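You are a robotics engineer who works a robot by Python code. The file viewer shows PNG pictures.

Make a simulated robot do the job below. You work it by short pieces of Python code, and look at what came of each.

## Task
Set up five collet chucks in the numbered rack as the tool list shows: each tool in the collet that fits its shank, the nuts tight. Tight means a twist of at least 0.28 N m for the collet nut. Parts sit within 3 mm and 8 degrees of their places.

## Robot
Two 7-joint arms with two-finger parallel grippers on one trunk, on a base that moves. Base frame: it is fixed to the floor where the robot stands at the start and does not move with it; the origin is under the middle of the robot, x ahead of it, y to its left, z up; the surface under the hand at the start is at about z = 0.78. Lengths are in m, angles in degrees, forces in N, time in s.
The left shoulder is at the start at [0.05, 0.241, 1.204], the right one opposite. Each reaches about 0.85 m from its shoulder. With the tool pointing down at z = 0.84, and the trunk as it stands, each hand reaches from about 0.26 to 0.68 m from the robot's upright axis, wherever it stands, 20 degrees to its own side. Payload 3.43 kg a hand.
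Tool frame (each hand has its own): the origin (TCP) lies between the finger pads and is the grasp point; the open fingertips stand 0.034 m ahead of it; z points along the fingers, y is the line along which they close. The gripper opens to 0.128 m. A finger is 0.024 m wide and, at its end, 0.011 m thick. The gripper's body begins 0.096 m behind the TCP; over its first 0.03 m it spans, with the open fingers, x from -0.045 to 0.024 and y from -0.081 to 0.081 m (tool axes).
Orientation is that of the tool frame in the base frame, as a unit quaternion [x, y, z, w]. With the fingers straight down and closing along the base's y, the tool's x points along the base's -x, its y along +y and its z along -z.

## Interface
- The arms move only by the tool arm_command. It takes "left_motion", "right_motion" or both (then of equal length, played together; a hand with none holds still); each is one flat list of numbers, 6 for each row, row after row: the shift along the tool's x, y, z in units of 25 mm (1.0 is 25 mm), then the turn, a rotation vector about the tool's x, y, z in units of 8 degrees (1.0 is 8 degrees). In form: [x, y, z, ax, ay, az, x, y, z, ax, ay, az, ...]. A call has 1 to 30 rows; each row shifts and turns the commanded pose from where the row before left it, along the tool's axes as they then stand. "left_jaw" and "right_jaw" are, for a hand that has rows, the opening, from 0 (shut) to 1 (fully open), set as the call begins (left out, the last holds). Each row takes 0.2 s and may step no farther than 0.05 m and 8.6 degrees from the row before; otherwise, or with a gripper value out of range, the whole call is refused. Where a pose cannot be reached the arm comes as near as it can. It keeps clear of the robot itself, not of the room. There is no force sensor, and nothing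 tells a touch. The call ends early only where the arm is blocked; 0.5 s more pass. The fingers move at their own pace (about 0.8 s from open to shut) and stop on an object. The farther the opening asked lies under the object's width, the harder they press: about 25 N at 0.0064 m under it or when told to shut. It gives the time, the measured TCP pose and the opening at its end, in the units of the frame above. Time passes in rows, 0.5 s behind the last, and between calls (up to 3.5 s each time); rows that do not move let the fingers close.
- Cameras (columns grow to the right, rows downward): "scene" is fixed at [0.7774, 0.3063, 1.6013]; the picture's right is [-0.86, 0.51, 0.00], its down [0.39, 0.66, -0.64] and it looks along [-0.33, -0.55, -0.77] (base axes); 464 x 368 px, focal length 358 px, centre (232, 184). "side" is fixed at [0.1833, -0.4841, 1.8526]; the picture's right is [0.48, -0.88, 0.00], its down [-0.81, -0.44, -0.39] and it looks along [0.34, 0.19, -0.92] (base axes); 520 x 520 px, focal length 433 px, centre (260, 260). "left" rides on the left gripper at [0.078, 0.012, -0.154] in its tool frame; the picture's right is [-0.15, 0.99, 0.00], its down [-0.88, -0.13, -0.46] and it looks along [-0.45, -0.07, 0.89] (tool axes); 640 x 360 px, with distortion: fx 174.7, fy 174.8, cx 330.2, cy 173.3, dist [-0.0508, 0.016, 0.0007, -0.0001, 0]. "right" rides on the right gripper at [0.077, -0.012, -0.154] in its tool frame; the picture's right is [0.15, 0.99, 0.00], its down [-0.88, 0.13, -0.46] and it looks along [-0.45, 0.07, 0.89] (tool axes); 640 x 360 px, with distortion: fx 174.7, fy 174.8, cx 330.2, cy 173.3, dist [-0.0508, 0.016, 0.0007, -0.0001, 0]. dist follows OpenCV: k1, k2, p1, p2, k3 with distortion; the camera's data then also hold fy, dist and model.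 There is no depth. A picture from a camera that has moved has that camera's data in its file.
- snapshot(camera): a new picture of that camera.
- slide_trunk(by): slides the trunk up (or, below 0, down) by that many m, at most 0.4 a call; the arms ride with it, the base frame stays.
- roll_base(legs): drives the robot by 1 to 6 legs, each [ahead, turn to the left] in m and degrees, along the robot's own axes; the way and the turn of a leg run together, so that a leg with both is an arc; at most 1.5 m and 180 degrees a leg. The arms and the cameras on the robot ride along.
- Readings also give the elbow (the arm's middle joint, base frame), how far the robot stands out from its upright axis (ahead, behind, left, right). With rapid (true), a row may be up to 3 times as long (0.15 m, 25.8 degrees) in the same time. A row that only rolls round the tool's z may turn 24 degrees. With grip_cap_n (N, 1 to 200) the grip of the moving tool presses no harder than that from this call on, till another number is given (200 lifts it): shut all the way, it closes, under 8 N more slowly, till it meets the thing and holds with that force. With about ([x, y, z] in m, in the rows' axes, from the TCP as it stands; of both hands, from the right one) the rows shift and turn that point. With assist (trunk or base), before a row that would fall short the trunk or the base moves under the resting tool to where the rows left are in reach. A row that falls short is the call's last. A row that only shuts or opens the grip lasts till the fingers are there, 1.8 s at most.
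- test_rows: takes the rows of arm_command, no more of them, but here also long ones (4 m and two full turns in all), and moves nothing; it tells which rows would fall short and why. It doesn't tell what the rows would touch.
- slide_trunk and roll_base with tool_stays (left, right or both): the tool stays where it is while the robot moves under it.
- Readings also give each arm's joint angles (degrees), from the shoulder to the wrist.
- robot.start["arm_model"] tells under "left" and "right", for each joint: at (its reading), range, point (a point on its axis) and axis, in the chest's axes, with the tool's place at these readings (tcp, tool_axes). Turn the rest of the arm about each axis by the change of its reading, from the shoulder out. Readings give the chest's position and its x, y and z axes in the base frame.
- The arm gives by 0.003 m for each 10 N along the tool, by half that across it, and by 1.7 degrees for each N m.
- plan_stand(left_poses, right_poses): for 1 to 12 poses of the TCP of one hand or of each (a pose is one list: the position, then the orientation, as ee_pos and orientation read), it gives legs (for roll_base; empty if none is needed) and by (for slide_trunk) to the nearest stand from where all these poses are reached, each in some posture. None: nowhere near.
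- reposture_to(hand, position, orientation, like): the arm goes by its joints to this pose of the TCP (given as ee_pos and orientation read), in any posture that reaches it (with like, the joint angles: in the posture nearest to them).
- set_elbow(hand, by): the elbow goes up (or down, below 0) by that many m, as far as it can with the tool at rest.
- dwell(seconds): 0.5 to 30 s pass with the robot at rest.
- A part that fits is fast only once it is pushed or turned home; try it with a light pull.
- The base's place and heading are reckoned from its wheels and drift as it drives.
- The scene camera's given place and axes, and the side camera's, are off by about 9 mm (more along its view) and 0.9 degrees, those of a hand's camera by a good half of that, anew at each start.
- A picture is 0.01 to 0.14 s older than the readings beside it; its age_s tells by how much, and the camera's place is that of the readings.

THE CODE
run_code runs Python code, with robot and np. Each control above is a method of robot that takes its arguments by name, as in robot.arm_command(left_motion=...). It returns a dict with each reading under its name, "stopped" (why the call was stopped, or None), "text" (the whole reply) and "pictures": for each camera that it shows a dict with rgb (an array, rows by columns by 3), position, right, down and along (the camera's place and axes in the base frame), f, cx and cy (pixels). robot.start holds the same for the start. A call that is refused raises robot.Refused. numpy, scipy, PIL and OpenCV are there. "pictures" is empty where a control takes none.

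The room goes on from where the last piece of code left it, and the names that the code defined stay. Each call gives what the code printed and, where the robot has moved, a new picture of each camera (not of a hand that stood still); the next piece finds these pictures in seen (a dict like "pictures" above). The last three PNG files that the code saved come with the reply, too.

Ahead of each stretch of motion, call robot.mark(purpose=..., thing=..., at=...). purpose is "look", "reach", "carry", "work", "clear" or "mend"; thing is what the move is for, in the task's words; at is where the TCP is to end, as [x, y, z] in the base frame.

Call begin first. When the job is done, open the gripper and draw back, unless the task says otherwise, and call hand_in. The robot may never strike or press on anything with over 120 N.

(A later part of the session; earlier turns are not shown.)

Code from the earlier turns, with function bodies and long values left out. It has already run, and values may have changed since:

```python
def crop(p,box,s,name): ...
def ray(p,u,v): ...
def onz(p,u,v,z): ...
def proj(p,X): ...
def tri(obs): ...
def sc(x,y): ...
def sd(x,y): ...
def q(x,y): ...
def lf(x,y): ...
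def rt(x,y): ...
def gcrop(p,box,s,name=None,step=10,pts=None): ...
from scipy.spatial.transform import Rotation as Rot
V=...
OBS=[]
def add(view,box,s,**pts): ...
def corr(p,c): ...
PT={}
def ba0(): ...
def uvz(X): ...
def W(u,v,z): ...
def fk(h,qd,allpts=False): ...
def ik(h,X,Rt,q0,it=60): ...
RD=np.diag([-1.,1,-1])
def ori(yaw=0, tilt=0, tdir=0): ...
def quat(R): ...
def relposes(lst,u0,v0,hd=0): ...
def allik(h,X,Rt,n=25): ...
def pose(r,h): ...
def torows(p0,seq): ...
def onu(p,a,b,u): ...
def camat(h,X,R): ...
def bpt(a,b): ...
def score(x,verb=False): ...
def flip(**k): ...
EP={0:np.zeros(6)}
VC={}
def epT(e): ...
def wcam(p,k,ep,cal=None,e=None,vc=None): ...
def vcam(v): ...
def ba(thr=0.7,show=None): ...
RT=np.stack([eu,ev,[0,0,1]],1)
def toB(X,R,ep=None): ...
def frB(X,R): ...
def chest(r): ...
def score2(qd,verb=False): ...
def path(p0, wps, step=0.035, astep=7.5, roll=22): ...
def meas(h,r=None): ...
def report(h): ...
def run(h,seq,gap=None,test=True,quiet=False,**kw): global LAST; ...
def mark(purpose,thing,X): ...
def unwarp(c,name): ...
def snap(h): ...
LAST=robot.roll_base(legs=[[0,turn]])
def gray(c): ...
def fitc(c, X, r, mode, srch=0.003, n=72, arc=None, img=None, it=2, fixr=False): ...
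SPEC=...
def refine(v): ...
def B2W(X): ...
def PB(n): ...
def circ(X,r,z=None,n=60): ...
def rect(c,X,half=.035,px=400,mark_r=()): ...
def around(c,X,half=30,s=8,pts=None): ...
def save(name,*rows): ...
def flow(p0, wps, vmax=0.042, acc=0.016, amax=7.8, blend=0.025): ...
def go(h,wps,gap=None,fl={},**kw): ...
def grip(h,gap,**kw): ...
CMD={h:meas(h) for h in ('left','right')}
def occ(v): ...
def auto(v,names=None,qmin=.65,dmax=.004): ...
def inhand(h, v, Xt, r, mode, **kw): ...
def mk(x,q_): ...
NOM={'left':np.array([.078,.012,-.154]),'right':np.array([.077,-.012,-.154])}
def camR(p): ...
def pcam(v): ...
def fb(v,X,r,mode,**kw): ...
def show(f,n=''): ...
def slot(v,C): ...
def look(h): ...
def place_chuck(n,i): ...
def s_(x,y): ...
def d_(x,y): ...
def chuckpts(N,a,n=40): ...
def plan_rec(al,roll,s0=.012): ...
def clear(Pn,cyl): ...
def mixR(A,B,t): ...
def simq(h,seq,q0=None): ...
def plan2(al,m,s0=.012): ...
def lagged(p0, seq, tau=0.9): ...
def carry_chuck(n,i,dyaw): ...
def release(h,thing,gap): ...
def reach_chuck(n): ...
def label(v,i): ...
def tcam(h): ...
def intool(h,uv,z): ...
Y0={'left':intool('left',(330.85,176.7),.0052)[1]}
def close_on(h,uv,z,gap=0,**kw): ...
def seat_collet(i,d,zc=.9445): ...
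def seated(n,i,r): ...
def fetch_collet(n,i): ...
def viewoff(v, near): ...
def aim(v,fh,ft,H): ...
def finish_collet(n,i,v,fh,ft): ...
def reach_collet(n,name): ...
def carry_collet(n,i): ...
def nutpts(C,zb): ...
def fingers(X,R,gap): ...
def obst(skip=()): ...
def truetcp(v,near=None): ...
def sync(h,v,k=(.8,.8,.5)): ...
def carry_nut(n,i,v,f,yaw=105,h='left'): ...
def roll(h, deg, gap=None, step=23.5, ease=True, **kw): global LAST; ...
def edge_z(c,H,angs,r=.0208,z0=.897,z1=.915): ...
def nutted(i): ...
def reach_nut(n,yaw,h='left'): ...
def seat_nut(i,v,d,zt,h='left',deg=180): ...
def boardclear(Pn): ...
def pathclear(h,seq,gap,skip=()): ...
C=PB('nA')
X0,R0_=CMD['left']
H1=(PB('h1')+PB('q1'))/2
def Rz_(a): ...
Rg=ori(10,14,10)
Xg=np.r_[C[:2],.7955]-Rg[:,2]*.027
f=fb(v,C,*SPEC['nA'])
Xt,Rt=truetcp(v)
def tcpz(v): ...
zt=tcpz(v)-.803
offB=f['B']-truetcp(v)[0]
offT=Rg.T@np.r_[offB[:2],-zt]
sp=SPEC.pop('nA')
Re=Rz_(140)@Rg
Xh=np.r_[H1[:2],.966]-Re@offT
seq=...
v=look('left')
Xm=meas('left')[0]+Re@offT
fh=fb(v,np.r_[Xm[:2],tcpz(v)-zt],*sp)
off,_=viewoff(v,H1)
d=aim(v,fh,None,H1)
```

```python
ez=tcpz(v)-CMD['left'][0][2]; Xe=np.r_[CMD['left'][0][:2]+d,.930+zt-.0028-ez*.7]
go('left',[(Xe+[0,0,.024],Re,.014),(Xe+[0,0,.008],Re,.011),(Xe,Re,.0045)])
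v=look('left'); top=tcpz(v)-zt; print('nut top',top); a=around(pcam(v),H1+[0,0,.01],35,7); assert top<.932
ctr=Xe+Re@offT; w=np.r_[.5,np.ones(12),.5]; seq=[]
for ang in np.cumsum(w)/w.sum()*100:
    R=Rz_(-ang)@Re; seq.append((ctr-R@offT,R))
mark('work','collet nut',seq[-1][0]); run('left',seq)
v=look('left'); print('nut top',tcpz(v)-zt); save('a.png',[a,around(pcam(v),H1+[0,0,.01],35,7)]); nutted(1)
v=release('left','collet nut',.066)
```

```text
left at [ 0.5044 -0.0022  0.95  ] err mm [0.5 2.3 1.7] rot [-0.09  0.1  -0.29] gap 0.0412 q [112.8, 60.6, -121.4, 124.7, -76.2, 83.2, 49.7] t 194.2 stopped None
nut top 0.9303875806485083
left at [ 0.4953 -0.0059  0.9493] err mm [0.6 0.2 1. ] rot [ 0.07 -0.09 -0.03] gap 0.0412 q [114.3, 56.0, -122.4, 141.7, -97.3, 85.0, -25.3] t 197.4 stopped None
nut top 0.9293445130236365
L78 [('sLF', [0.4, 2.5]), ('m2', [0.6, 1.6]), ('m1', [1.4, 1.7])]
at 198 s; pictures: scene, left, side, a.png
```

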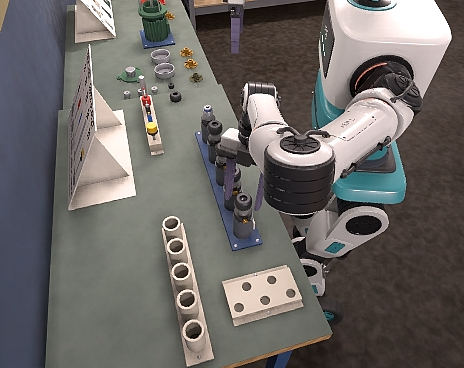

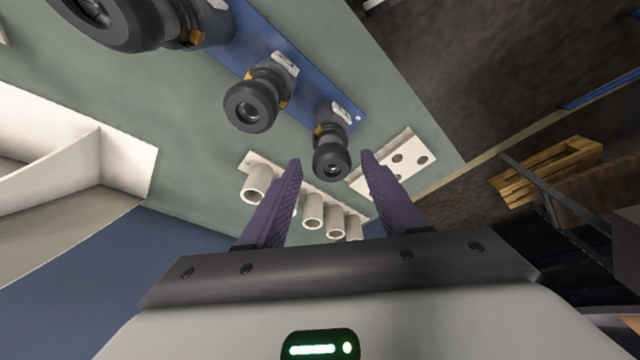

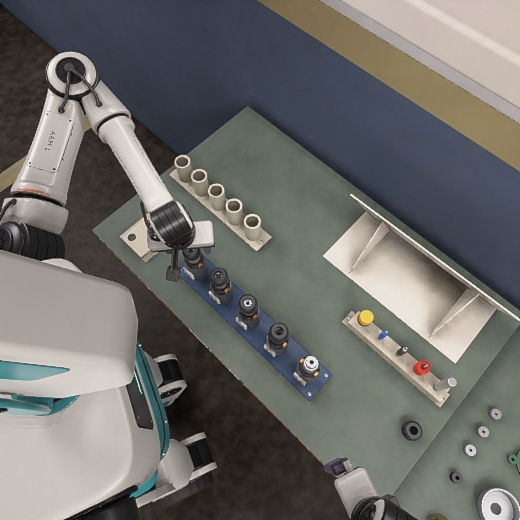

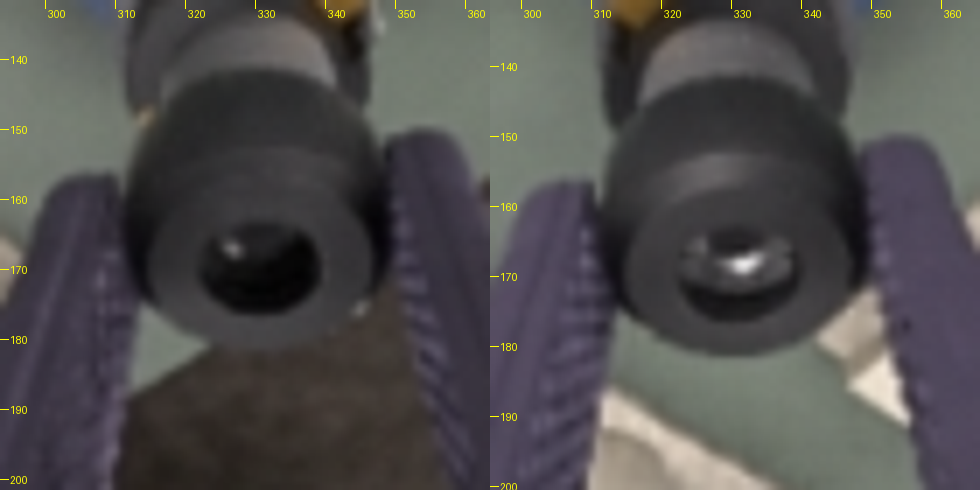

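```python
X0,R0_=CMD['left']; Xk=np.array([.535,.085,1.03]); Rk=ori(-35)
seq=flow(CMD['left'],[(X0+[.006,0,.055],mixR(R0_,Rk,.2),.026),(Xk,Rk)]); print(len(seq),pathclear('left',seq[2:] if 0 else seq,.066,[1]))
mark('clear','collet nut',Xk); run('left',seq); vL=look('left'); auto(vL)
ch,Rb=chest(LAST); TURN=35.5; Rb2=Rz_(TURN)@Rb; print(np.degrees(np.arctan2(Rb2[1,0],Rb2[0,0])))
for nm,q0 in (('A',[100,40,115,100,85,75,90]),('B',[100,40,115,100,-95,-75,-90])):
    for n,X in (('nE',[.573,-.64,1.0]),('nE',[.573,-.64,.82]),('tS',[.68,-.618,.9]),('tY',[.68,-.4,.87]),('T5',[.502,-.38,.96]),('T3',[.5,-.19,.96]),('T1',[.498,0,.96])):
        qd,e=ik('right',Rb2.T@(np.array(X)-ch),Rb2.T@ori(0),q0,200); print(nm,n,qd.round(),round(e,4))
qs=np.array(LAST['right_joint angles'])
for q0 in ([100,40,115,100,85,75,90],[100,40,115,100,-95,-75,-90],[60,60,90,100,110,85,90],[140,60,140,100,-110,-75,-90]):
    qd,e=ik('right',Rb2.T@(np.array([.573,-.64,1.0])-ch),Rb2.T@ori(0),q0,200)
    tr=np.array([np.r_[fk('right',qs+(qd-qs)*t)[0],fk('right',qs+(qd-qs)*t)[1][2,2]] for t in np.linspace(0,1,7)]); print(qd.round(),'\n',tr.round(2).T)
```

```text
13 0.033663463647376275
left at [0.5353 0.0866 1.0314] err mm [0.3 1.6 1.4] rot [0.04 0.19 0.03] gap 0.0662 q [124.7, 88.0, -111.6, 130.4, -80.5, 99.1, -150.5] t 201.2 stopped None
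L79 [('sLF', [0.4, -0.6]), ('sLB', [-0.2, -1.1]), ('m3', [0.4, -1.6]), ('m2', [0.9, -1.0]), ('m1', [1.7, -2.1])]
14.117872804516997
A nE [107.   8.  99.  93.  73.  78.  96.] 0.0
A nE [ 93.  15. 121.  87.  85.  59.  94.] 0.0
A tS [ 96.  13. 112.  68.  75.  71. 117.] 0.0
A tY [101. -17. 124.  88.  76.  60. 131.] 0.0001
A T5 [140. -22. 146. 133.  66.  41. 117.] 0.0002
A T3 [151. -22. 146. 136.  73.  43. 148.] 0.2685
A T1 [160. -22. 146. 139.  87.  46. 167.] 0.518
B nE [ 107.    8.   99.   93. -107.  -78.  -84.] 0.0
B nE [ 93.  15. 121.  87. -95. -59. -86.] 0.0
B tS [  96.   13.  112.   68. -105.  -71.  -63.] 0.0
B tY [ 101.  -17.  124.   88. -104.  -60.  -49.] 0.0001
B T5 [ 140.  -22.  146.  133. -114.  -41.  -63.] 0.0002
B T3 [ 151.  -22.  146.  136. -107.  -43.  -32.] 0.2685
B T1 [160. -22. 146. 139. -93. -46. -13.] 0.518
[107.   8.  99.  93.  73.  78.  96.] 
 [[ 0.38  0.51  0.33 -0.   -0.15  0.03  0.32]
 [-0.34 -0.29 -0.38 -0.58 -0.76 -0.77 -0.6 ]
 [-0.17  0.11  0.44  0.46  0.16 -0.15 -0.2 ]
 [-1.   -0.41  0.67  0.95  0.18 -0.72 -1.  ]]
[ 107.    8.   99.   93. -107.  -78.  -84.] 
 [[ 0.38  0.5   0.38  0.13  0.03  0.17  0.32]
 [-0.34 -0.42 -0.58 -0.78 -0.87 -0.77 -0.6 ]
 [-0.17  0.07  0.33  0.32  0.05 -0.18 -0.2 ]
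 [-1.   -0.58  0.22  0.36 -0.3  -0.88 -1.  ]]
[ 72.  11.  69.  93. 108. 114.  96.] 
 [[ 0.38  0.52  0.45  0.21  0.05  0.12  0.32]
 [-0.34 -0.28 -0.38 -0.59 -0.78 -0.79 -0.6 ]
 [-0.17  0.05  0.35  0.44  0.23 -0.07 -0.2 ]
 [-1.   -0.46  0.57  0.98  0.35 -0.6  -1.  ]]
[ 127.   14.  115.   93. -129.  -60.  -74.] 
 [[ 0.38  0.5   0.28 -0.07 -0.11  0.12  0.32]
 [-0.34 -0.41 -0.58 -0.77 -0.84 -0.73 -0.6 ]
 [-0.17  0.14  0.43  0.33 -0.04 -0.26 -0.2 ]
 [-1.   -0.43  0.54  0.44 -0.46 -0.96 -1.  ]]
at 201 s; pictures: scene, left, side
```

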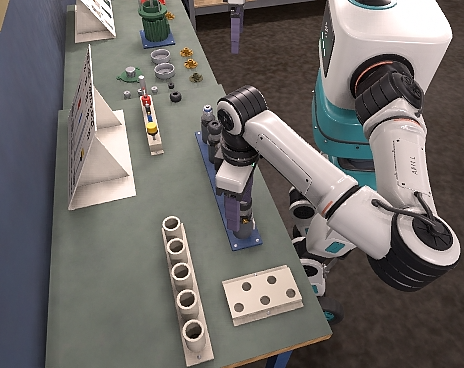

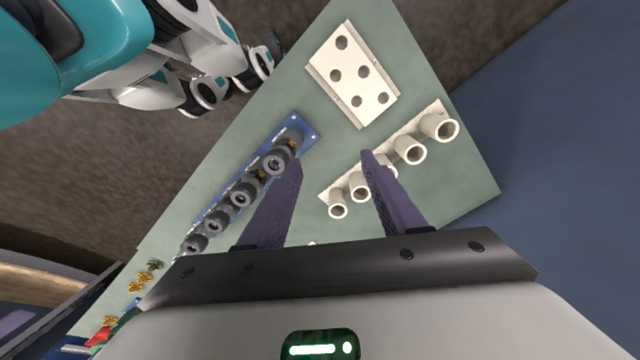

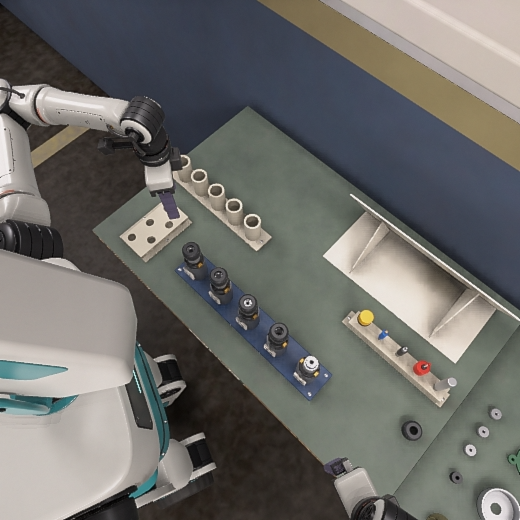

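```python
for n,X in (('nE',[.573,-.64,1.0]),('nE',[.573,-.64,.82]),('tS',[.68,-.618,.9]),('tY',[.68,-.4,.87]),('T5',[.502,-.38,.96]),('T3',[.5,-.19,.96]),('T1',[.498,0,.96])):
    qd,e=ik('right',Rb2.T@(np.array(X)-ch),Rb2.T@ori(0),[110,60,-115,100,95,-75,40],200); print(n,qd.round(),round(e,4))
for X in ([.573,-.64,1.0],[.56,-.60,1.03]):
  for q0 in ([110,80,-115,100,95,-75,40],[90,80,-95,100,95,-75,40],[130,80,-135,100,95,-75,40]):
    qd,e=ik('right',Rb2.T@(np.array(X)-ch),Rb2.T@ori(0),q0,200)
    tr=np.array([np.r_[fk('right',qs+(qd-qs)*t)[0],fk('right',qs+(qd-qs)*t)[1][2,2]] for t in np.linspace(0,1,7)]); print(qd.round(),'\n',tr.round(2).T)
```

```text
nE [ 123.   99. -112.   93.   85. -101.    9.] 0.0
nE [ 103.   92. -130.   87.   91.  -63.    9.] 0.0
tS [ 103.   75. -122.   68.  101.  -74.    5.] 0.0002
tY [  98.   59. -120.   88.   96.  -67.   41.] 0.0
T5 [ 116.   82. -119.  133.   90.  -85.   65.] 0.0001
T3 [ 109.   40. -112.  123.   97.  -74.   94.] 0.0
T1 [ 103.    4. -106.   92.  103.  -75.   98.] 0.0
[ 119.   99. -109.   93.   86. -100.    9.] 
 [[ 0.38  0.37  0.33  0.3   0.29  0.3   0.32]
 [-0.34 -0.45 -0.53 -0.58 -0.59 -0.59 -0.6 ]
 [-0.17 -0.13 -0.12 -0.14 -0.18 -0.2  -0.2 ]
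 [-1.   -0.99 -0.98 -0.99 -0.99 -1.   -1.  ]]
[ 97.  98. -90.  93.  89. -97.   9.] 
 [[ 0.38  0.37  0.35  0.32  0.3   0.31  0.32]
 [-0.34 -0.44 -0.52 -0.56 -0.59 -0.59 -0.6 ]
 [-0.17 -0.13 -0.12 -0.14 -0.17 -0.19 -0.2 ]
 [-1.   -0.99 -0.99 -0.99 -0.99 -1.   -1.  ]]
[ 142.  101. -127.   93.   82. -105.    8.] 
 [[ 0.38  0.36  0.31  0.28  0.27  0.3   0.32]
 [-0.34 -0.47 -0.55 -0.59 -0.6  -0.59 -0.6 ]
 [-0.17 -0.12 -0.11 -0.14 -0.19 -0.21 -0.2 ]
 [-1.   -0.99 -0.98 -0.99 -0.99 -1.   -1.  ]]
[ 122.   99. -106.  102.   88. -106.   17.] 
 [[ 0.38  0.36  0.32  0.29  0.29  0.3   0.32]
 [-0.34 -0.45 -0.52 -0.55 -0.56 -0.55 -0.55]
 [-0.17 -0.13 -0.12 -0.14 -0.16 -0.18 -0.17]
 [-1.   -0.99 -0.99 -0.99 -1.   -1.   -1.  ]]
[ 100.   99.  -87.  102.   91. -102.   17.] 
 [[ 0.38  0.37  0.34  0.31  0.3   0.3   0.32]
 [-0.34 -0.43 -0.5  -0.54 -0.55 -0.56 -0.56]
 [-0.17 -0.13 -0.12 -0.13 -0.15 -0.17 -0.17]
 [-1.   -0.99 -0.99 -0.99 -1.   -1.   -1.  ]]
[ 145.  101. -125.  102.   85. -110.   17.] 
 [[ 0.38  0.36  0.31  0.27  0.27  0.29  0.32]
 [-0.34 -0.46 -0.53 -0.56 -0.56 -0.55 -0.56]
 [-0.17 -0.12 -0.11 -0.14 -0.18 -0.19 -0.17]
 [-1.   -0.99 -0.99 -0.99 -0.99 -1.   -1.  ]]
at 201 s; pictures: none, as the robot has not moved
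```

```python
ax=np.r_[ch[:2],0]; Xn=np.array([.565,-.63,1.0]); Xt=Rz_(-TURN)@(Xn-ax)+ax; Rt=Rz_(-TURN)@ori(0); print(Xt)
qd,e=ik('right',Rb.T@(Xt-ch),Rb.T@Rt,[108,80,-105,100,95,-75,40],200); print(qd,e)
Xw,Rw=frB(Xt,Rt); mark('reach','collet nut',Xn)
LAST=robot.reposture_to(hand='right',position=Xw.tolist(),orientation=quat(Rw),like=qd.tolist()); print(LAST['text'])
assert not LAST['stopped']
CMD['right']=(Xt,Rt); vR1=look('right')
cmdBody={h:(Rb.T@(CMD[h][0]-ch),Rb.T@CMD[h][1]) for h in CMD}; mBody={h:(Rb.T@(meas(h)[0]-ch),Rb.T@meas(h)[1]) for h in CMD}; report('right')
LAST=robot.roll_base(legs=[[0,TURN]]); print(LAST['text'])
EP[3]=EP[2].copy(); EPOCH=3
vR=look('right'); vL=look('left')
pts=np.array([PT[n] for n in SPEC]+[PT[n] for n in ('tY','tB','tR','tS')])
gcrop(pcam(vR),(200,0,640,240),3.4,'a.png',step=20,pts=proj(pcam(vR),pts))
gcrop(pcam(vL),(0,60,400,260),3.6,'b.png',step=20,pts=proj(pcam(vL),pts))
```

```text
[ 0.1966 -0.7988  1.    ]
[ 112.2698   99.9618 -102.8666   96.7135   87.3032  -99.3748   11.0948] 1.77370767516425e-06
time_s: 205.9
left_ee_pos: [0.5355, -0.0659, 1.032]
left_orientation: [0.43, 0.903, 0.0, 0.0]
left_finger_gap: 0.0662
left_joint angles: [126.7, 87.7, -112.7, 130.3, -79.8, 99.7, -150.3]
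left_elbow: [0.4708, 0.2205, 1.2135]
right_ee_pos: [-0.0339, -0.8224, 1.0016]
right_orientation: [0.437, 0.9, -0.003, 0.001]
right_finger_gap: 0.1279
right_joint angles: [102.7, 99.7, -94.3, 97.0, 88.7, -98.3, 11.7]
right_elbow: [-0.2505, -0.6122, 1.1942]
trunk travel left (down, up): [-0.375, 0.026]
robot x, y, heading: [0.0747, -0.1684, -37.2]
stands out: [0.362, 0.28, 0.613, 0.666]
chest position: [0.0702, -0.1673, 1.2]
chest axes: [[0.7935, -0.6086, 0.0], [0.6086, 0.7935, -0.0001], [0.0, 0.0001, 1.0]]
right at [ 0.1979 -0.7983  1.0015] err mm [1.3 0.5 1.5] rot [-0.34  0.02 -0.19] gap 0.1279 q [102.7, 99.7, -94.3, 97.0, 88.7, -98.3, 11.7] t 205.9 stopped None
time_s: 208.3
left_ee_pos: [0.3851, 0.1898, 1.0309]
left_orientation: [0.125, 0.992, 0.001, 0.0]
left_finger_gap: 0.0662
left_joint angles: [126.6, 87.7, -112.6, 130.3, -79.8, 99.8, -150.3]
left_elbow: [0.1612, 0.3808, 1.2122]
right_ee_pos: [0.3765, -0.7561, 0.9996]
right_orientation: [0.129, 0.992, -0.001, 0.001]
right_finger_gap: 0.1279
right_joint angles: [102.6, 99.7, -94.2, 96.9, 88.8, -98.2, 11.1]
right_elbow: [0.0829, -0.7149, 1.1927]
trunk travel left (down, up): [-0.372, 0.029]
robot x, y, heading: [0.0714, -0.1679, -0.9]
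stands out: [0.362, 0.28, 0.613, 0.666]
chest position: [0.0702, -0.1672, 1.2]
chest axes: [[0.9999, -0.0172, 0.0], [0.0172, 0.9999, -0.0001], [0.0, 0.0001, 1.0]]
at 208 s; pictures: scene, right, left, side, a.png, b.png
```

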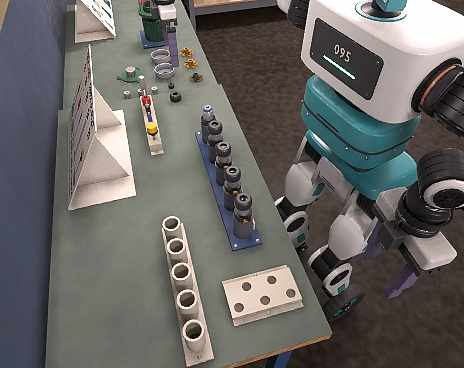

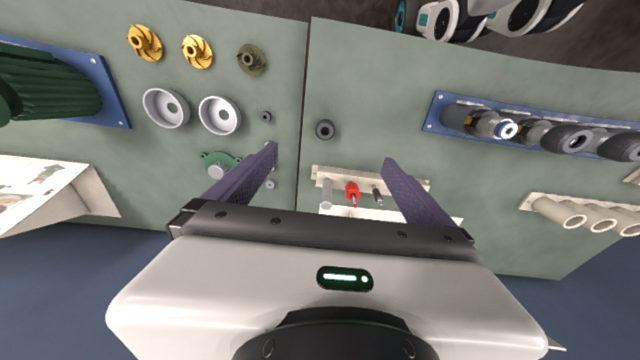

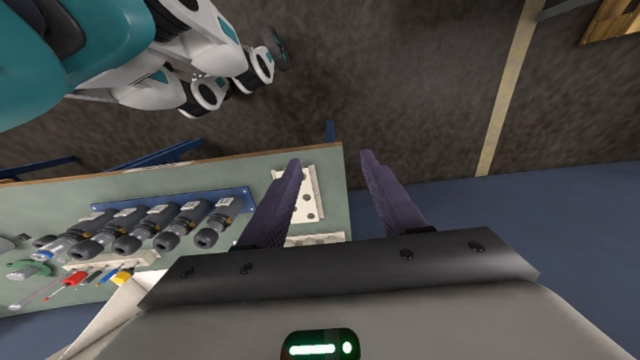

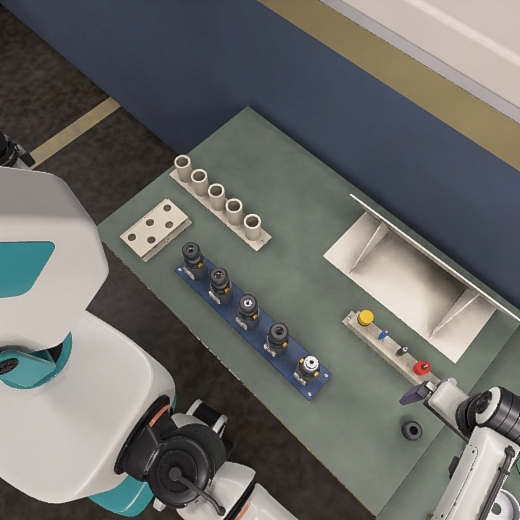

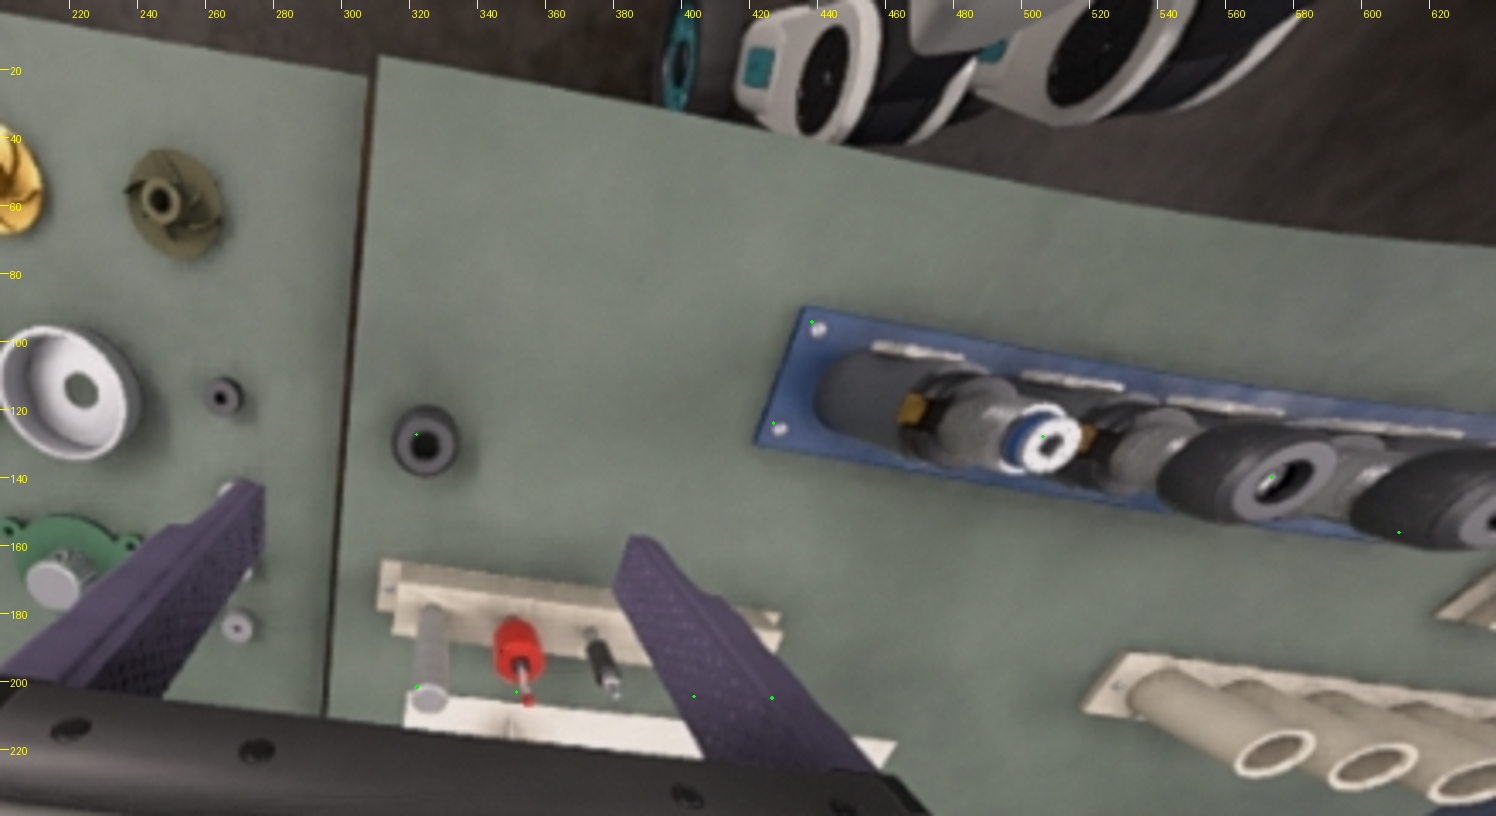

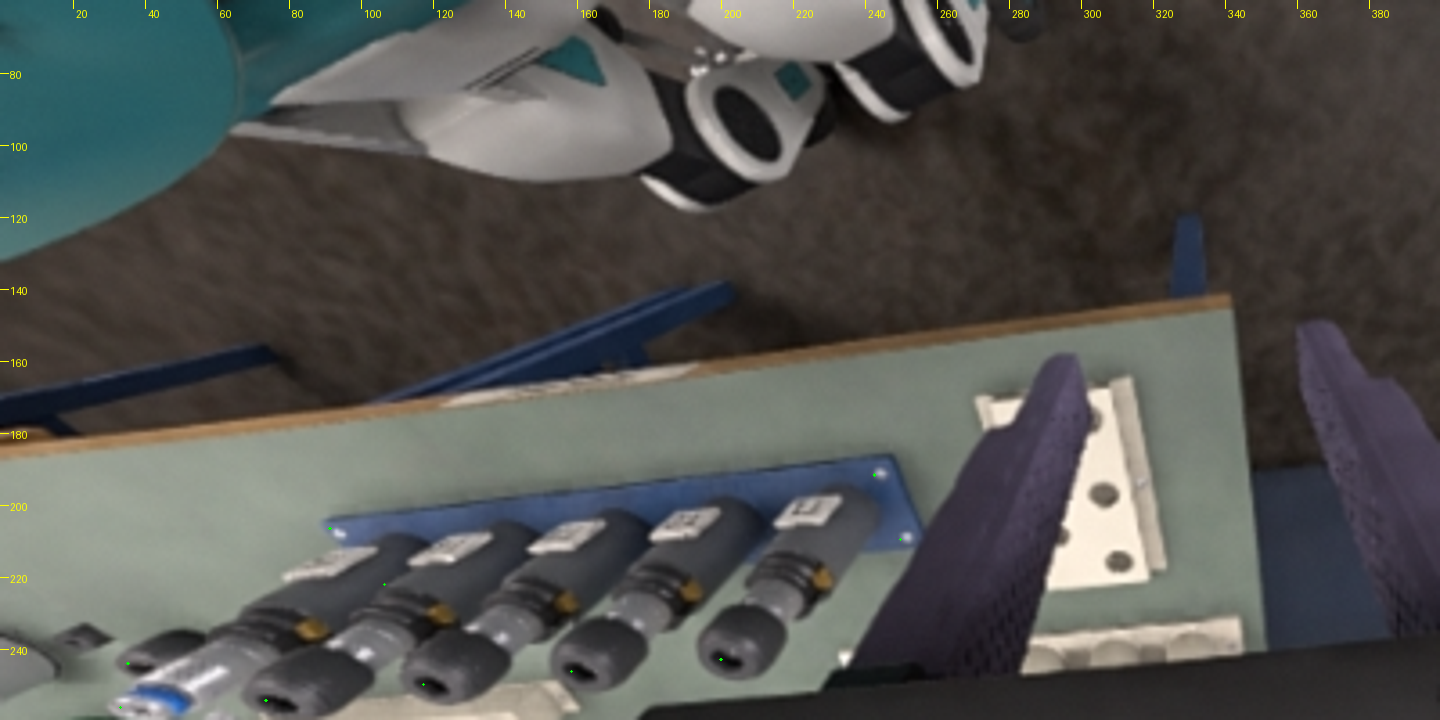

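```python
EP[4]=EP[2].copy(); V[vL]['ep']=4
add(vR,(200,0),3.4,nE=(425,443),sRF=(818,329),sRB=(779,429),q5=(1050,445),m4=(1284,481),tS=(430,697),tR=(528,700),w3=(237,628))
add(vL,(0,60),3.6,sLF=(880,473),sLB=(906,538),sRF=(340,533),m1=(729,661),m2=(579,673),m3=(432,687),m4=(279,704))
for v in (vR,vL): OBS[:]=[o if o[0]!=v else (*o[:4],.6) for o in OBS]
ba(show=[vR,vL]); refine(vR); refine(vL); ba(show=[vR,vL])
for i in range(1,5): print(i,PB('h%d'%i),PB('q%d'%i),PB('m%d'%i))
for n in ('nE','q5','h5','tY','tB','tR','tS'): print(n,PB(n))
ch,Rb=chest(LAST); print(ch,meas('right')[0],Rb@cmdBody['right'][0]+ch)
c=vcam(vR); gcrop(c,(305,155,400,215),14,'a.png',step=5)
```

```text
R81 rms 0.23 []
L82 rms 0.24 []
scene [ 3.7 -3.5 -6.8] [0.18 0.17 0.19] +- [1.2 1.1 0.8]
side [4.6 1.4 1.2] [ 0.41 -0.35 -0.28] +- [1.4 1.5 0.8]
left [-1.3 -5.   7.5] [-0.01  0.3  -0.48] +- [0.1 0.2 0.4]
right [-1.2  2.8 -8.4] [0.13 0.   0.29] +- [0.5 0.6 0.6]
ep 1 [ 8.3 10.9  0. ] [-0.09 -0.01  1.22]
ep 2 [ 6.1  6.  -0.3] [0.04 0.06 0.74]
ep 3 [ 5.   0.8 -0.2] [0.   0.   0.06]
ep 4 [ 3.5  2.  -0. ] [ 0.   -0.   -0.03]
R81 rms 0.09 []
L82 rms 0.17 []
scene [ 3.7 -3.6 -6.9] [0.18 0.17 0.19] +- [1.2 1.1 0.8]
side [4.5 1.3 1. ] [ 0.4  -0.34 -0.28] +- [1.3 1.5 0.7]
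left [-1.3 -5.   7.6] [-0.    0.3  -0.48] +- [0.1 0.2 0.4]
right [-1.1  2.7 -8.5] [ 0.11 -0.01  0.29] +- [0.5 0.6 0.6]
ep 1 [ 8.3 10.9  0.1] [-0.1  -0.01  1.22]
ep 2 [ 6.1  6.  -0.2] [0.04 0.05 0.74]
ep 3 [ 4.7  0.7 -0.3] [ 0.   -0.01 -0.02]
ep 4 [ 4.   0.7 -0.3] [-0.    0.01 -0.1 ]
1 [ 0.4986 -0.0009  0.9096] [0.4988 0.0006 0.9186] [ 0.4992 -0.0011  0.9296]
2 [ 0.5    -0.0956  0.9091] [ 0.4999 -0.0951  0.9196] [ 0.5002 -0.0953  0.9288]
3 [ 0.501  -0.1909  0.9095] [ 0.501  -0.1896  0.9193] [ 0.5006 -0.1905  0.9288]
4 [ 0.5012 -0.2856  0.9095] [ 0.5019 -0.2848  0.9186] [ 0.5014 -0.2854  0.9287]
nE [ 0.5734 -0.6405  0.8015]
q5 [ 0.5024 -0.38    0.9194]
h5 [ 0.5024 -0.3802  0.9091]
tY [ 0.6809 -0.3991  0.8694]
tB [ 0.6818 -0.4541  0.8783]
tR [ 0.6821 -0.565   0.8963]
tS [ 0.6814 -0.6202  0.9051]
[ 0.1163 -0.1407  1.1996] [ 0.5677 -0.6274  0.9993] [ 0.5666 -0.6296  0.995 ]
at 208 s; pictures: a.png
```

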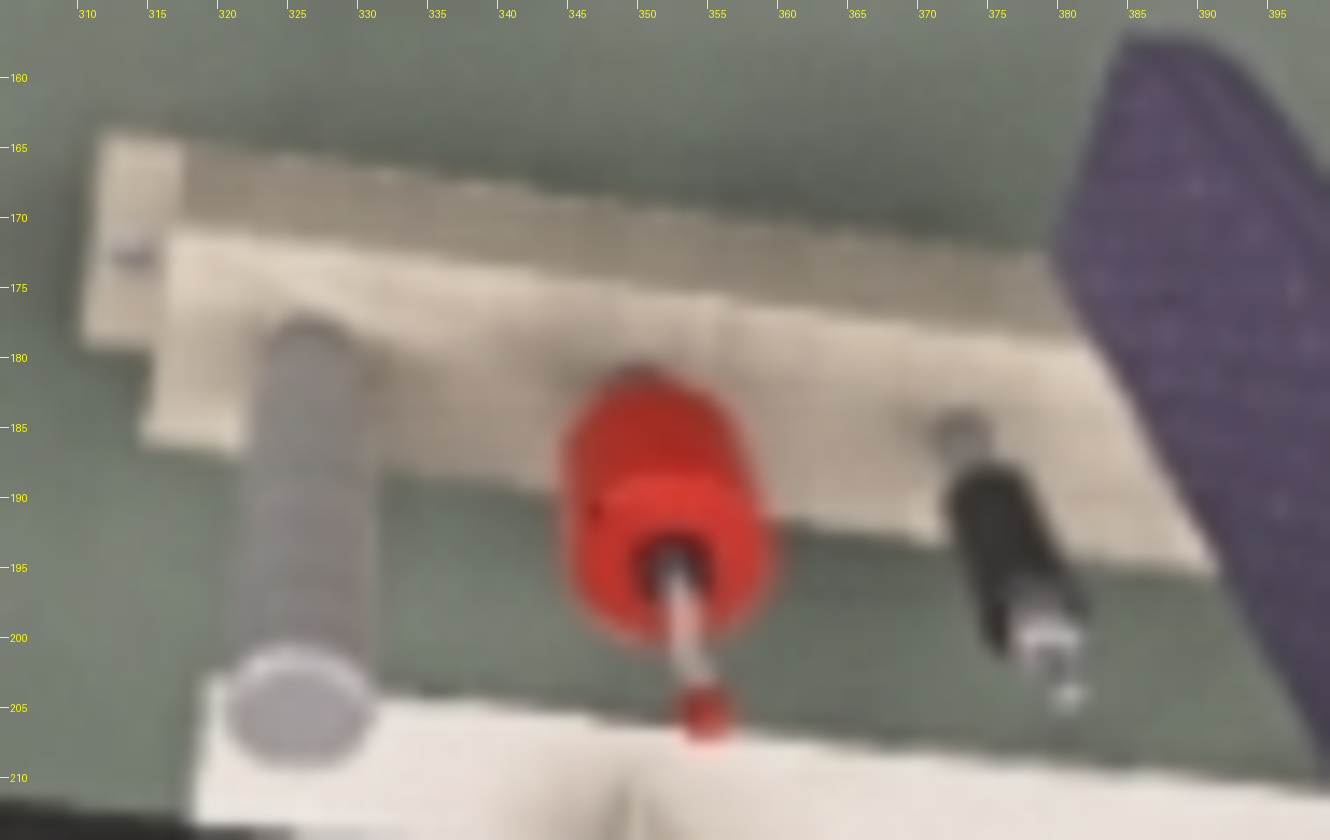

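```python
CMD['right']=(meas('right')[0],Rb@cmdBody['right'][1]); Y0['right']=0.
print(np.degrees(Rot.from_matrix(CMD['right'][1]@RD.T).as_rotvec()))
PT['tK']=B2W([.682,-.5095,.884])
TOOLS={'tK':[(.008,.865),(.005,.886)],'tR':[(.015,.864),(.006,.9)],'tB':[(.007,.881)],'tS':[(.01,.906)],'tY':[(.016,.87)]}
_ob=obst
def obst(skip=()):
    o=_ob(skip)
    for n,l in TOOLS.items():
        if n not in skip: o+=[(PB(n),r,z) for r,z in l]
    return o+[(np.array([.6815,vv,0]),.02,.812) for vv in np.arange(-.63,-.38,.02)]
def truetcp(v,near=None):
    h=V[v]['k']; c=pcam(v); t=tcam(h); Rc_=RT.T@np.stack([c['right'],c['down'],c['along']],1); R=Rc_@np.stack([t['right'],t['down'],t['along']],1).T
    X=c['position']@RT-R@t['position']+R@[0,Y0[h],0]; off,n=viewoff(v,X if near is None else near); X=X-off; X[2]=tcpz(v); return X,R
print(truetcp(vR)[0]-CMD['right'][0]); CMD['right']=((truetcp(vR)[0]+CMD['right'][0])/2,CMD['right'][1])
C=PB('nE'); Xg=np.r_[C[:2],.8185]; Rg=ori(20)
seq=flow(CMD['right'],[(np.r_[Xg[:2],.9],Rg),(Xg+[0,0,.02],Rg,.028),(Xg,Rg,.012)]); print(pathclear('right',seq,.08,['nE']))
mark('reach','collet nut',Xg); run('right',seq,gap=.062)
v=look('right'); f=fb(v,np.r_[C[:2],.803],*SPEC['nE']); show(f); auto(v); print(intool('right',f['uv'],tcpz(v)-.803),tcpz(v))
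X,R=truetcp(v); tips=np.array([X+R@[x,y,.034] for x in (-.012,.012) for y in (-.031,.031,-.042,.042)])
gcrop(pcam(v),(275,125,385,200),11,'a.png',pts=proj(pcam(v),B2W(tips+viewoff(v,X)[0])))
```

```text
[ 0.0337 -0.0957  0.2548]
[-0.0022 -0.0012  0.0004]
0.054289612695149175
right at [ 0.5744 -0.6414  0.8187] err mm [ 0.9 -0.9  0.2] rot [-0.1  -0.05  0.06] gap 0.0626 q [84.6, 92.3, -112.2, 87.0, 91.7, -62.4, -11.4] t 210.3 stopped None
 [ 0.5752 -0.6393  0.803 ] r 9.2 q 1.00 [332.79 165.14]
R83 [('nE', [2.4, 1.5]), ('sRF', [2.3, 0.5]), ('sRB', [2.6, 1.0])]
[-0.0009  0.0012  0.0156] 0.8185973141766715
at 210 s; pictures: scene, right, side, a.png
```

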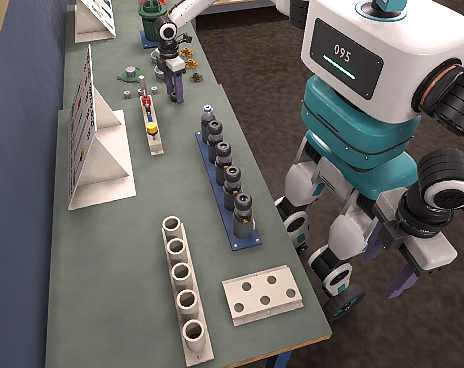

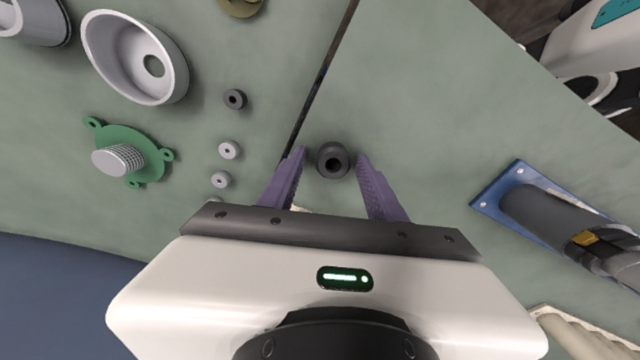

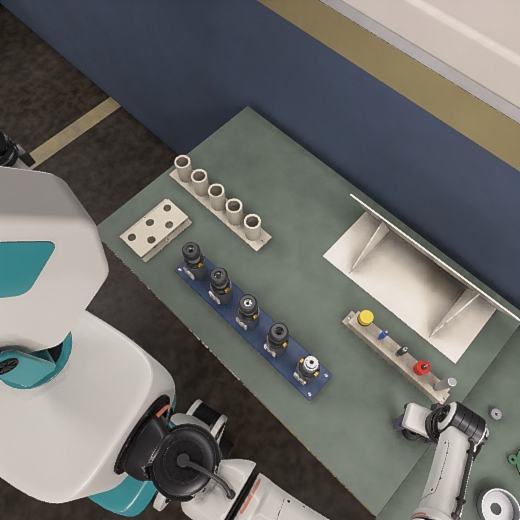

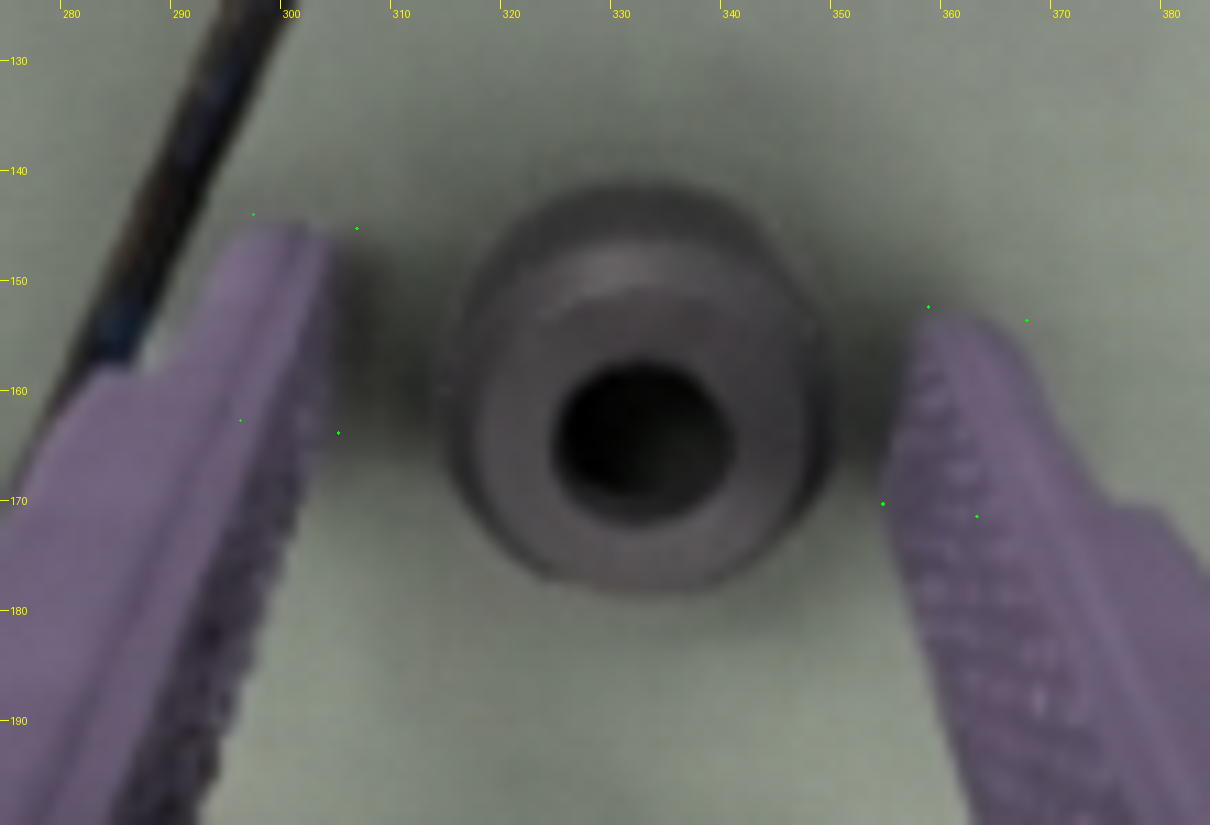

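```python
Y0['right']=-.0013
v,d,zt=carry_nut('nE',5,v,f,yaw=105,h='right')
```

```text
centre by [-0.2  2.6  0. ]
gap 0.0415
clear 0.02829310078272245
right at [ 0.5013 -0.3819  0.9825] err mm [-1.1 -1.8  0.5] rot [-0.19  0.1   0.36] gap 0.0415 q [97.2, 83.2, -94.0, 133.5, 92.8, -91.8, -40.7] t 215.3 stopped None
held [ 0.5008 -0.3809  0.9672] r 9.9 q 0.68 [330.92 163.69]
[ 0.0006 -0.0011  0.0156]
R84 [('sRF', [-0.9, 2.8]), ('sRB', [-0.9, 2.3])]
map [ 0.5015 -0.3776] 2 seen [ 0.5015 -0.3776]
shift [0.7 3.3]
at 215 s; pictures: scene, right, side, a.png
```

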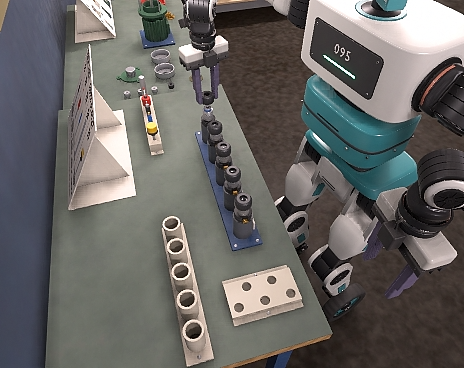

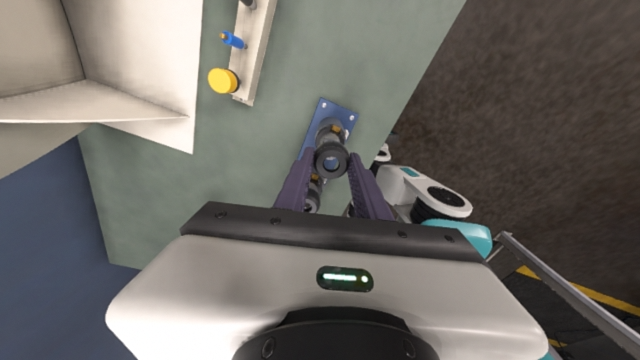

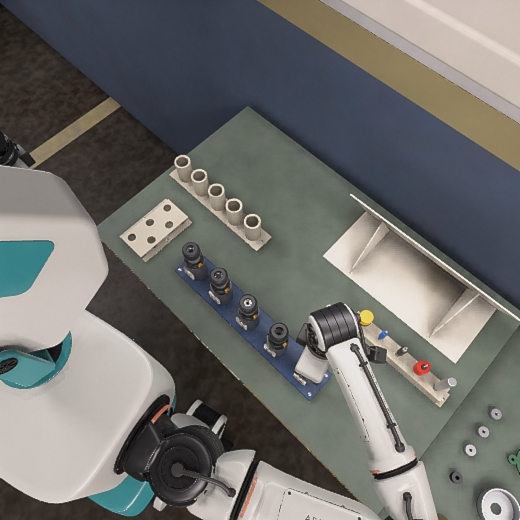

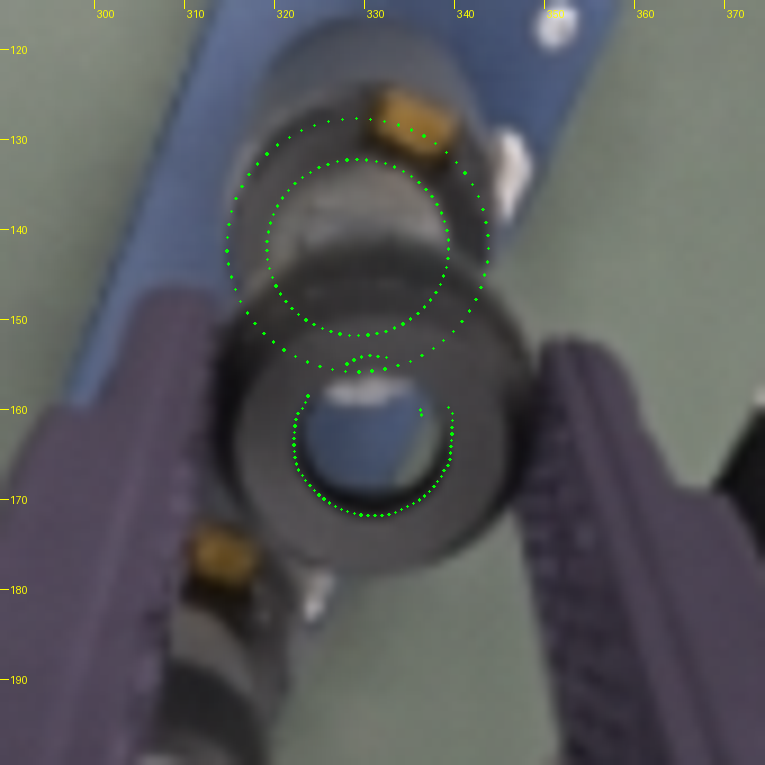

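```python
SPEC['tY']=(.016,-1)
for vv in ('S','D','L1','L2','L3'): 
    for i,o in enumerate(OBS):
        if o[0]==vv and o[1]=='tY':
            f_=fitc(vcam(vv),PT['tY'],.016,-1,img=V[vv]['p']['rgb'][...,1].astype(float)); print(vv,f_['r'],f_['q'],f_['uv']-o[2:4])
SPEC.pop('tY')
gcrop(pcam(v),(195,0,285,110),8,'b.png',pts=proj(pcam(v),np.array([PT['tY'],PT['tB']])))
ba(show=['R81','R83','R84'])
for vv in ('R81','R83','R84'): print(VC[vv][:3]*1000,np.degrees(VC[vv][3:]))
H=(PB('h5')+PB('q5'))/2; c=pcam(v); hp=onz(c,330.92,164.25,tcpz(v)-zt)@RT; off,_=viewoff(v,H); print(off,hp,intool('right',(330.92,164.25),zt)); d=(H+off-hp)[:2]; print(d*1000)
Lx=wcam(snap('left'),'left',4); Sx=wcam(seen['scene'],'scene',-1); hn=hp-off
save('a.png',[around(Lx,H+[0,0,.02],30,10,np.vstack([nutpts(hn,hn[2]-.023),circ(PB('q5'),.0117)])),around(Sx,H+[0,0,.02],20,15,np.vstack([nutpts(hn,hn[2]-.023),circ(PB('q5'),.0117)]))])
```

```text
S 0.01550526743595415 0.3611111111111111 [-0.1243  0.5646]
D 0.01601713813826509 0.8611111111111112 [0.1358 0.3011]
L1 0.016170173256654836 0.7222222222222222 [0.3638 0.0144]
L2 0.015769032166642574 0.8611111111111112 [0.6229 0.066 ]
L3 0.01580973049224565 0.7777777777777778 [-0.8501  0.4852]
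R81 rms 0.10 []
R83 rms 0.15 []
R84 rms 0.09 []
scene [ 3.9 -3.9 -6.8] [0.18 0.18 0.22] +- [1.2 1.1 0.8]
side [3.9 1.8 0.8] [ 0.41 -0.32 -0.25] +- [1.3 1.4 0.7]
left [-1.3 -5.   7.5] [-0.    0.29 -0.47] +- [0.1 0.2 0.4]
right [-0.8  1.7 -8.9] [ 0.07 -0.02  0.32] +- [0.4 0.6 0.6]
ep 1 [ 7.7 10.8  0.1] [-0.1  -0.01  1.2 ]
ep 2 [ 5.5  5.9 -0.2] [0.04 0.05 0.72]
ep 3 [ 3.8 -0.4 -0.2] [ 0.02  0.   -0.06]
ep 4 [ 3.5  0.7 -0.3] [ 0.    0.01 -0.13]
[0.3474 0.4108 0.4101] [-0.0644  0.0131  0.0084]
[ 0.294 -0.73  -0.474] [ 0.0517  0.0638 -0.0112]
[-0.2638 -0.3968 -0.1397] [ 0.0551 -0.028  -0.0233]
[-0.0009  0.0006  0.    ] [ 0.5001 -0.3826  0.9672] [ 0.0009 -0.0009  0.0156]
[0.7467 2.8939]
at 215 s; pictures: b.png, a.png
```

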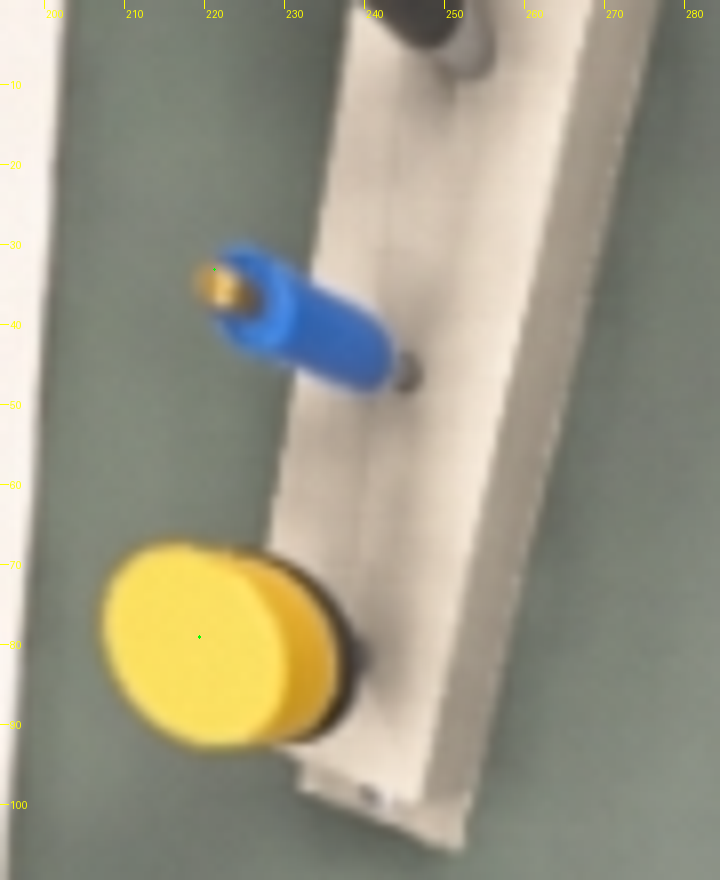

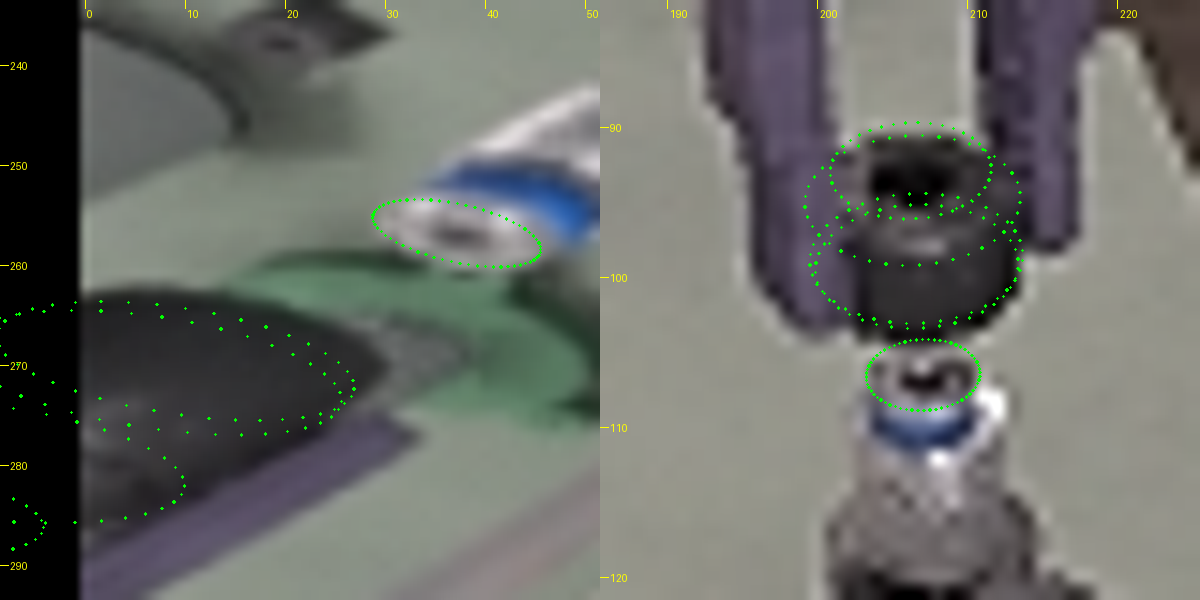

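```python
pts=np.vstack([nutpts(PB('m%d'%i),PB('m%d'%i)[2]-.023) for i in (3,4)]+[nutpts(hn,hn[2]-.023)])
gcrop(Lx,(0,225,150,295),10,'a.png',pts=proj(Lx,pts))
gcrop(Sx,(190,80,240,165),13,'b.png',pts=proj(Sx,pts))
print(vcam('L82')['position']@RT,Lx['position']@RT, np.abs(Lx['rgb'].astype(int)-V['L82']['p']['rgb'])[200:260,60:250].mean())
for n in ('m4','m3','q5','sRF','sLF'):
    f_=fitc(Lx,PT[n],*SPEC[n]); print(n,f_['uv']-proj(Lx,PT[n])[0],f_['q'])
for dd in np.eye(3)*.001: print(proj(Lx,B2W(hn-[0,0,.023]+dd))-proj(Lx,B2W(hn-[0,0,.023])))
```

```text
[0.2467 0.2965 1.1754] [0.2466 0.2964 1.1755] 6.3867836257309945
m4 [-0.113   0.5364] 0.5694444444444444
m3 [-0.5491  0.182 ] 0.7638888888888888
q5 [0.1952 0.4015] 0.6388888888888888
sRF [-0.2977  0.3374] 0.7083333333333334
sLF [-0.2203  0.3135] 0.8194444444444444
[[0.6078 0.2739]]
[[ 0.6228 -0.0939]]
[[-1.1681  0.5805]]
at 215 s; pictures: a.png, b.png
```

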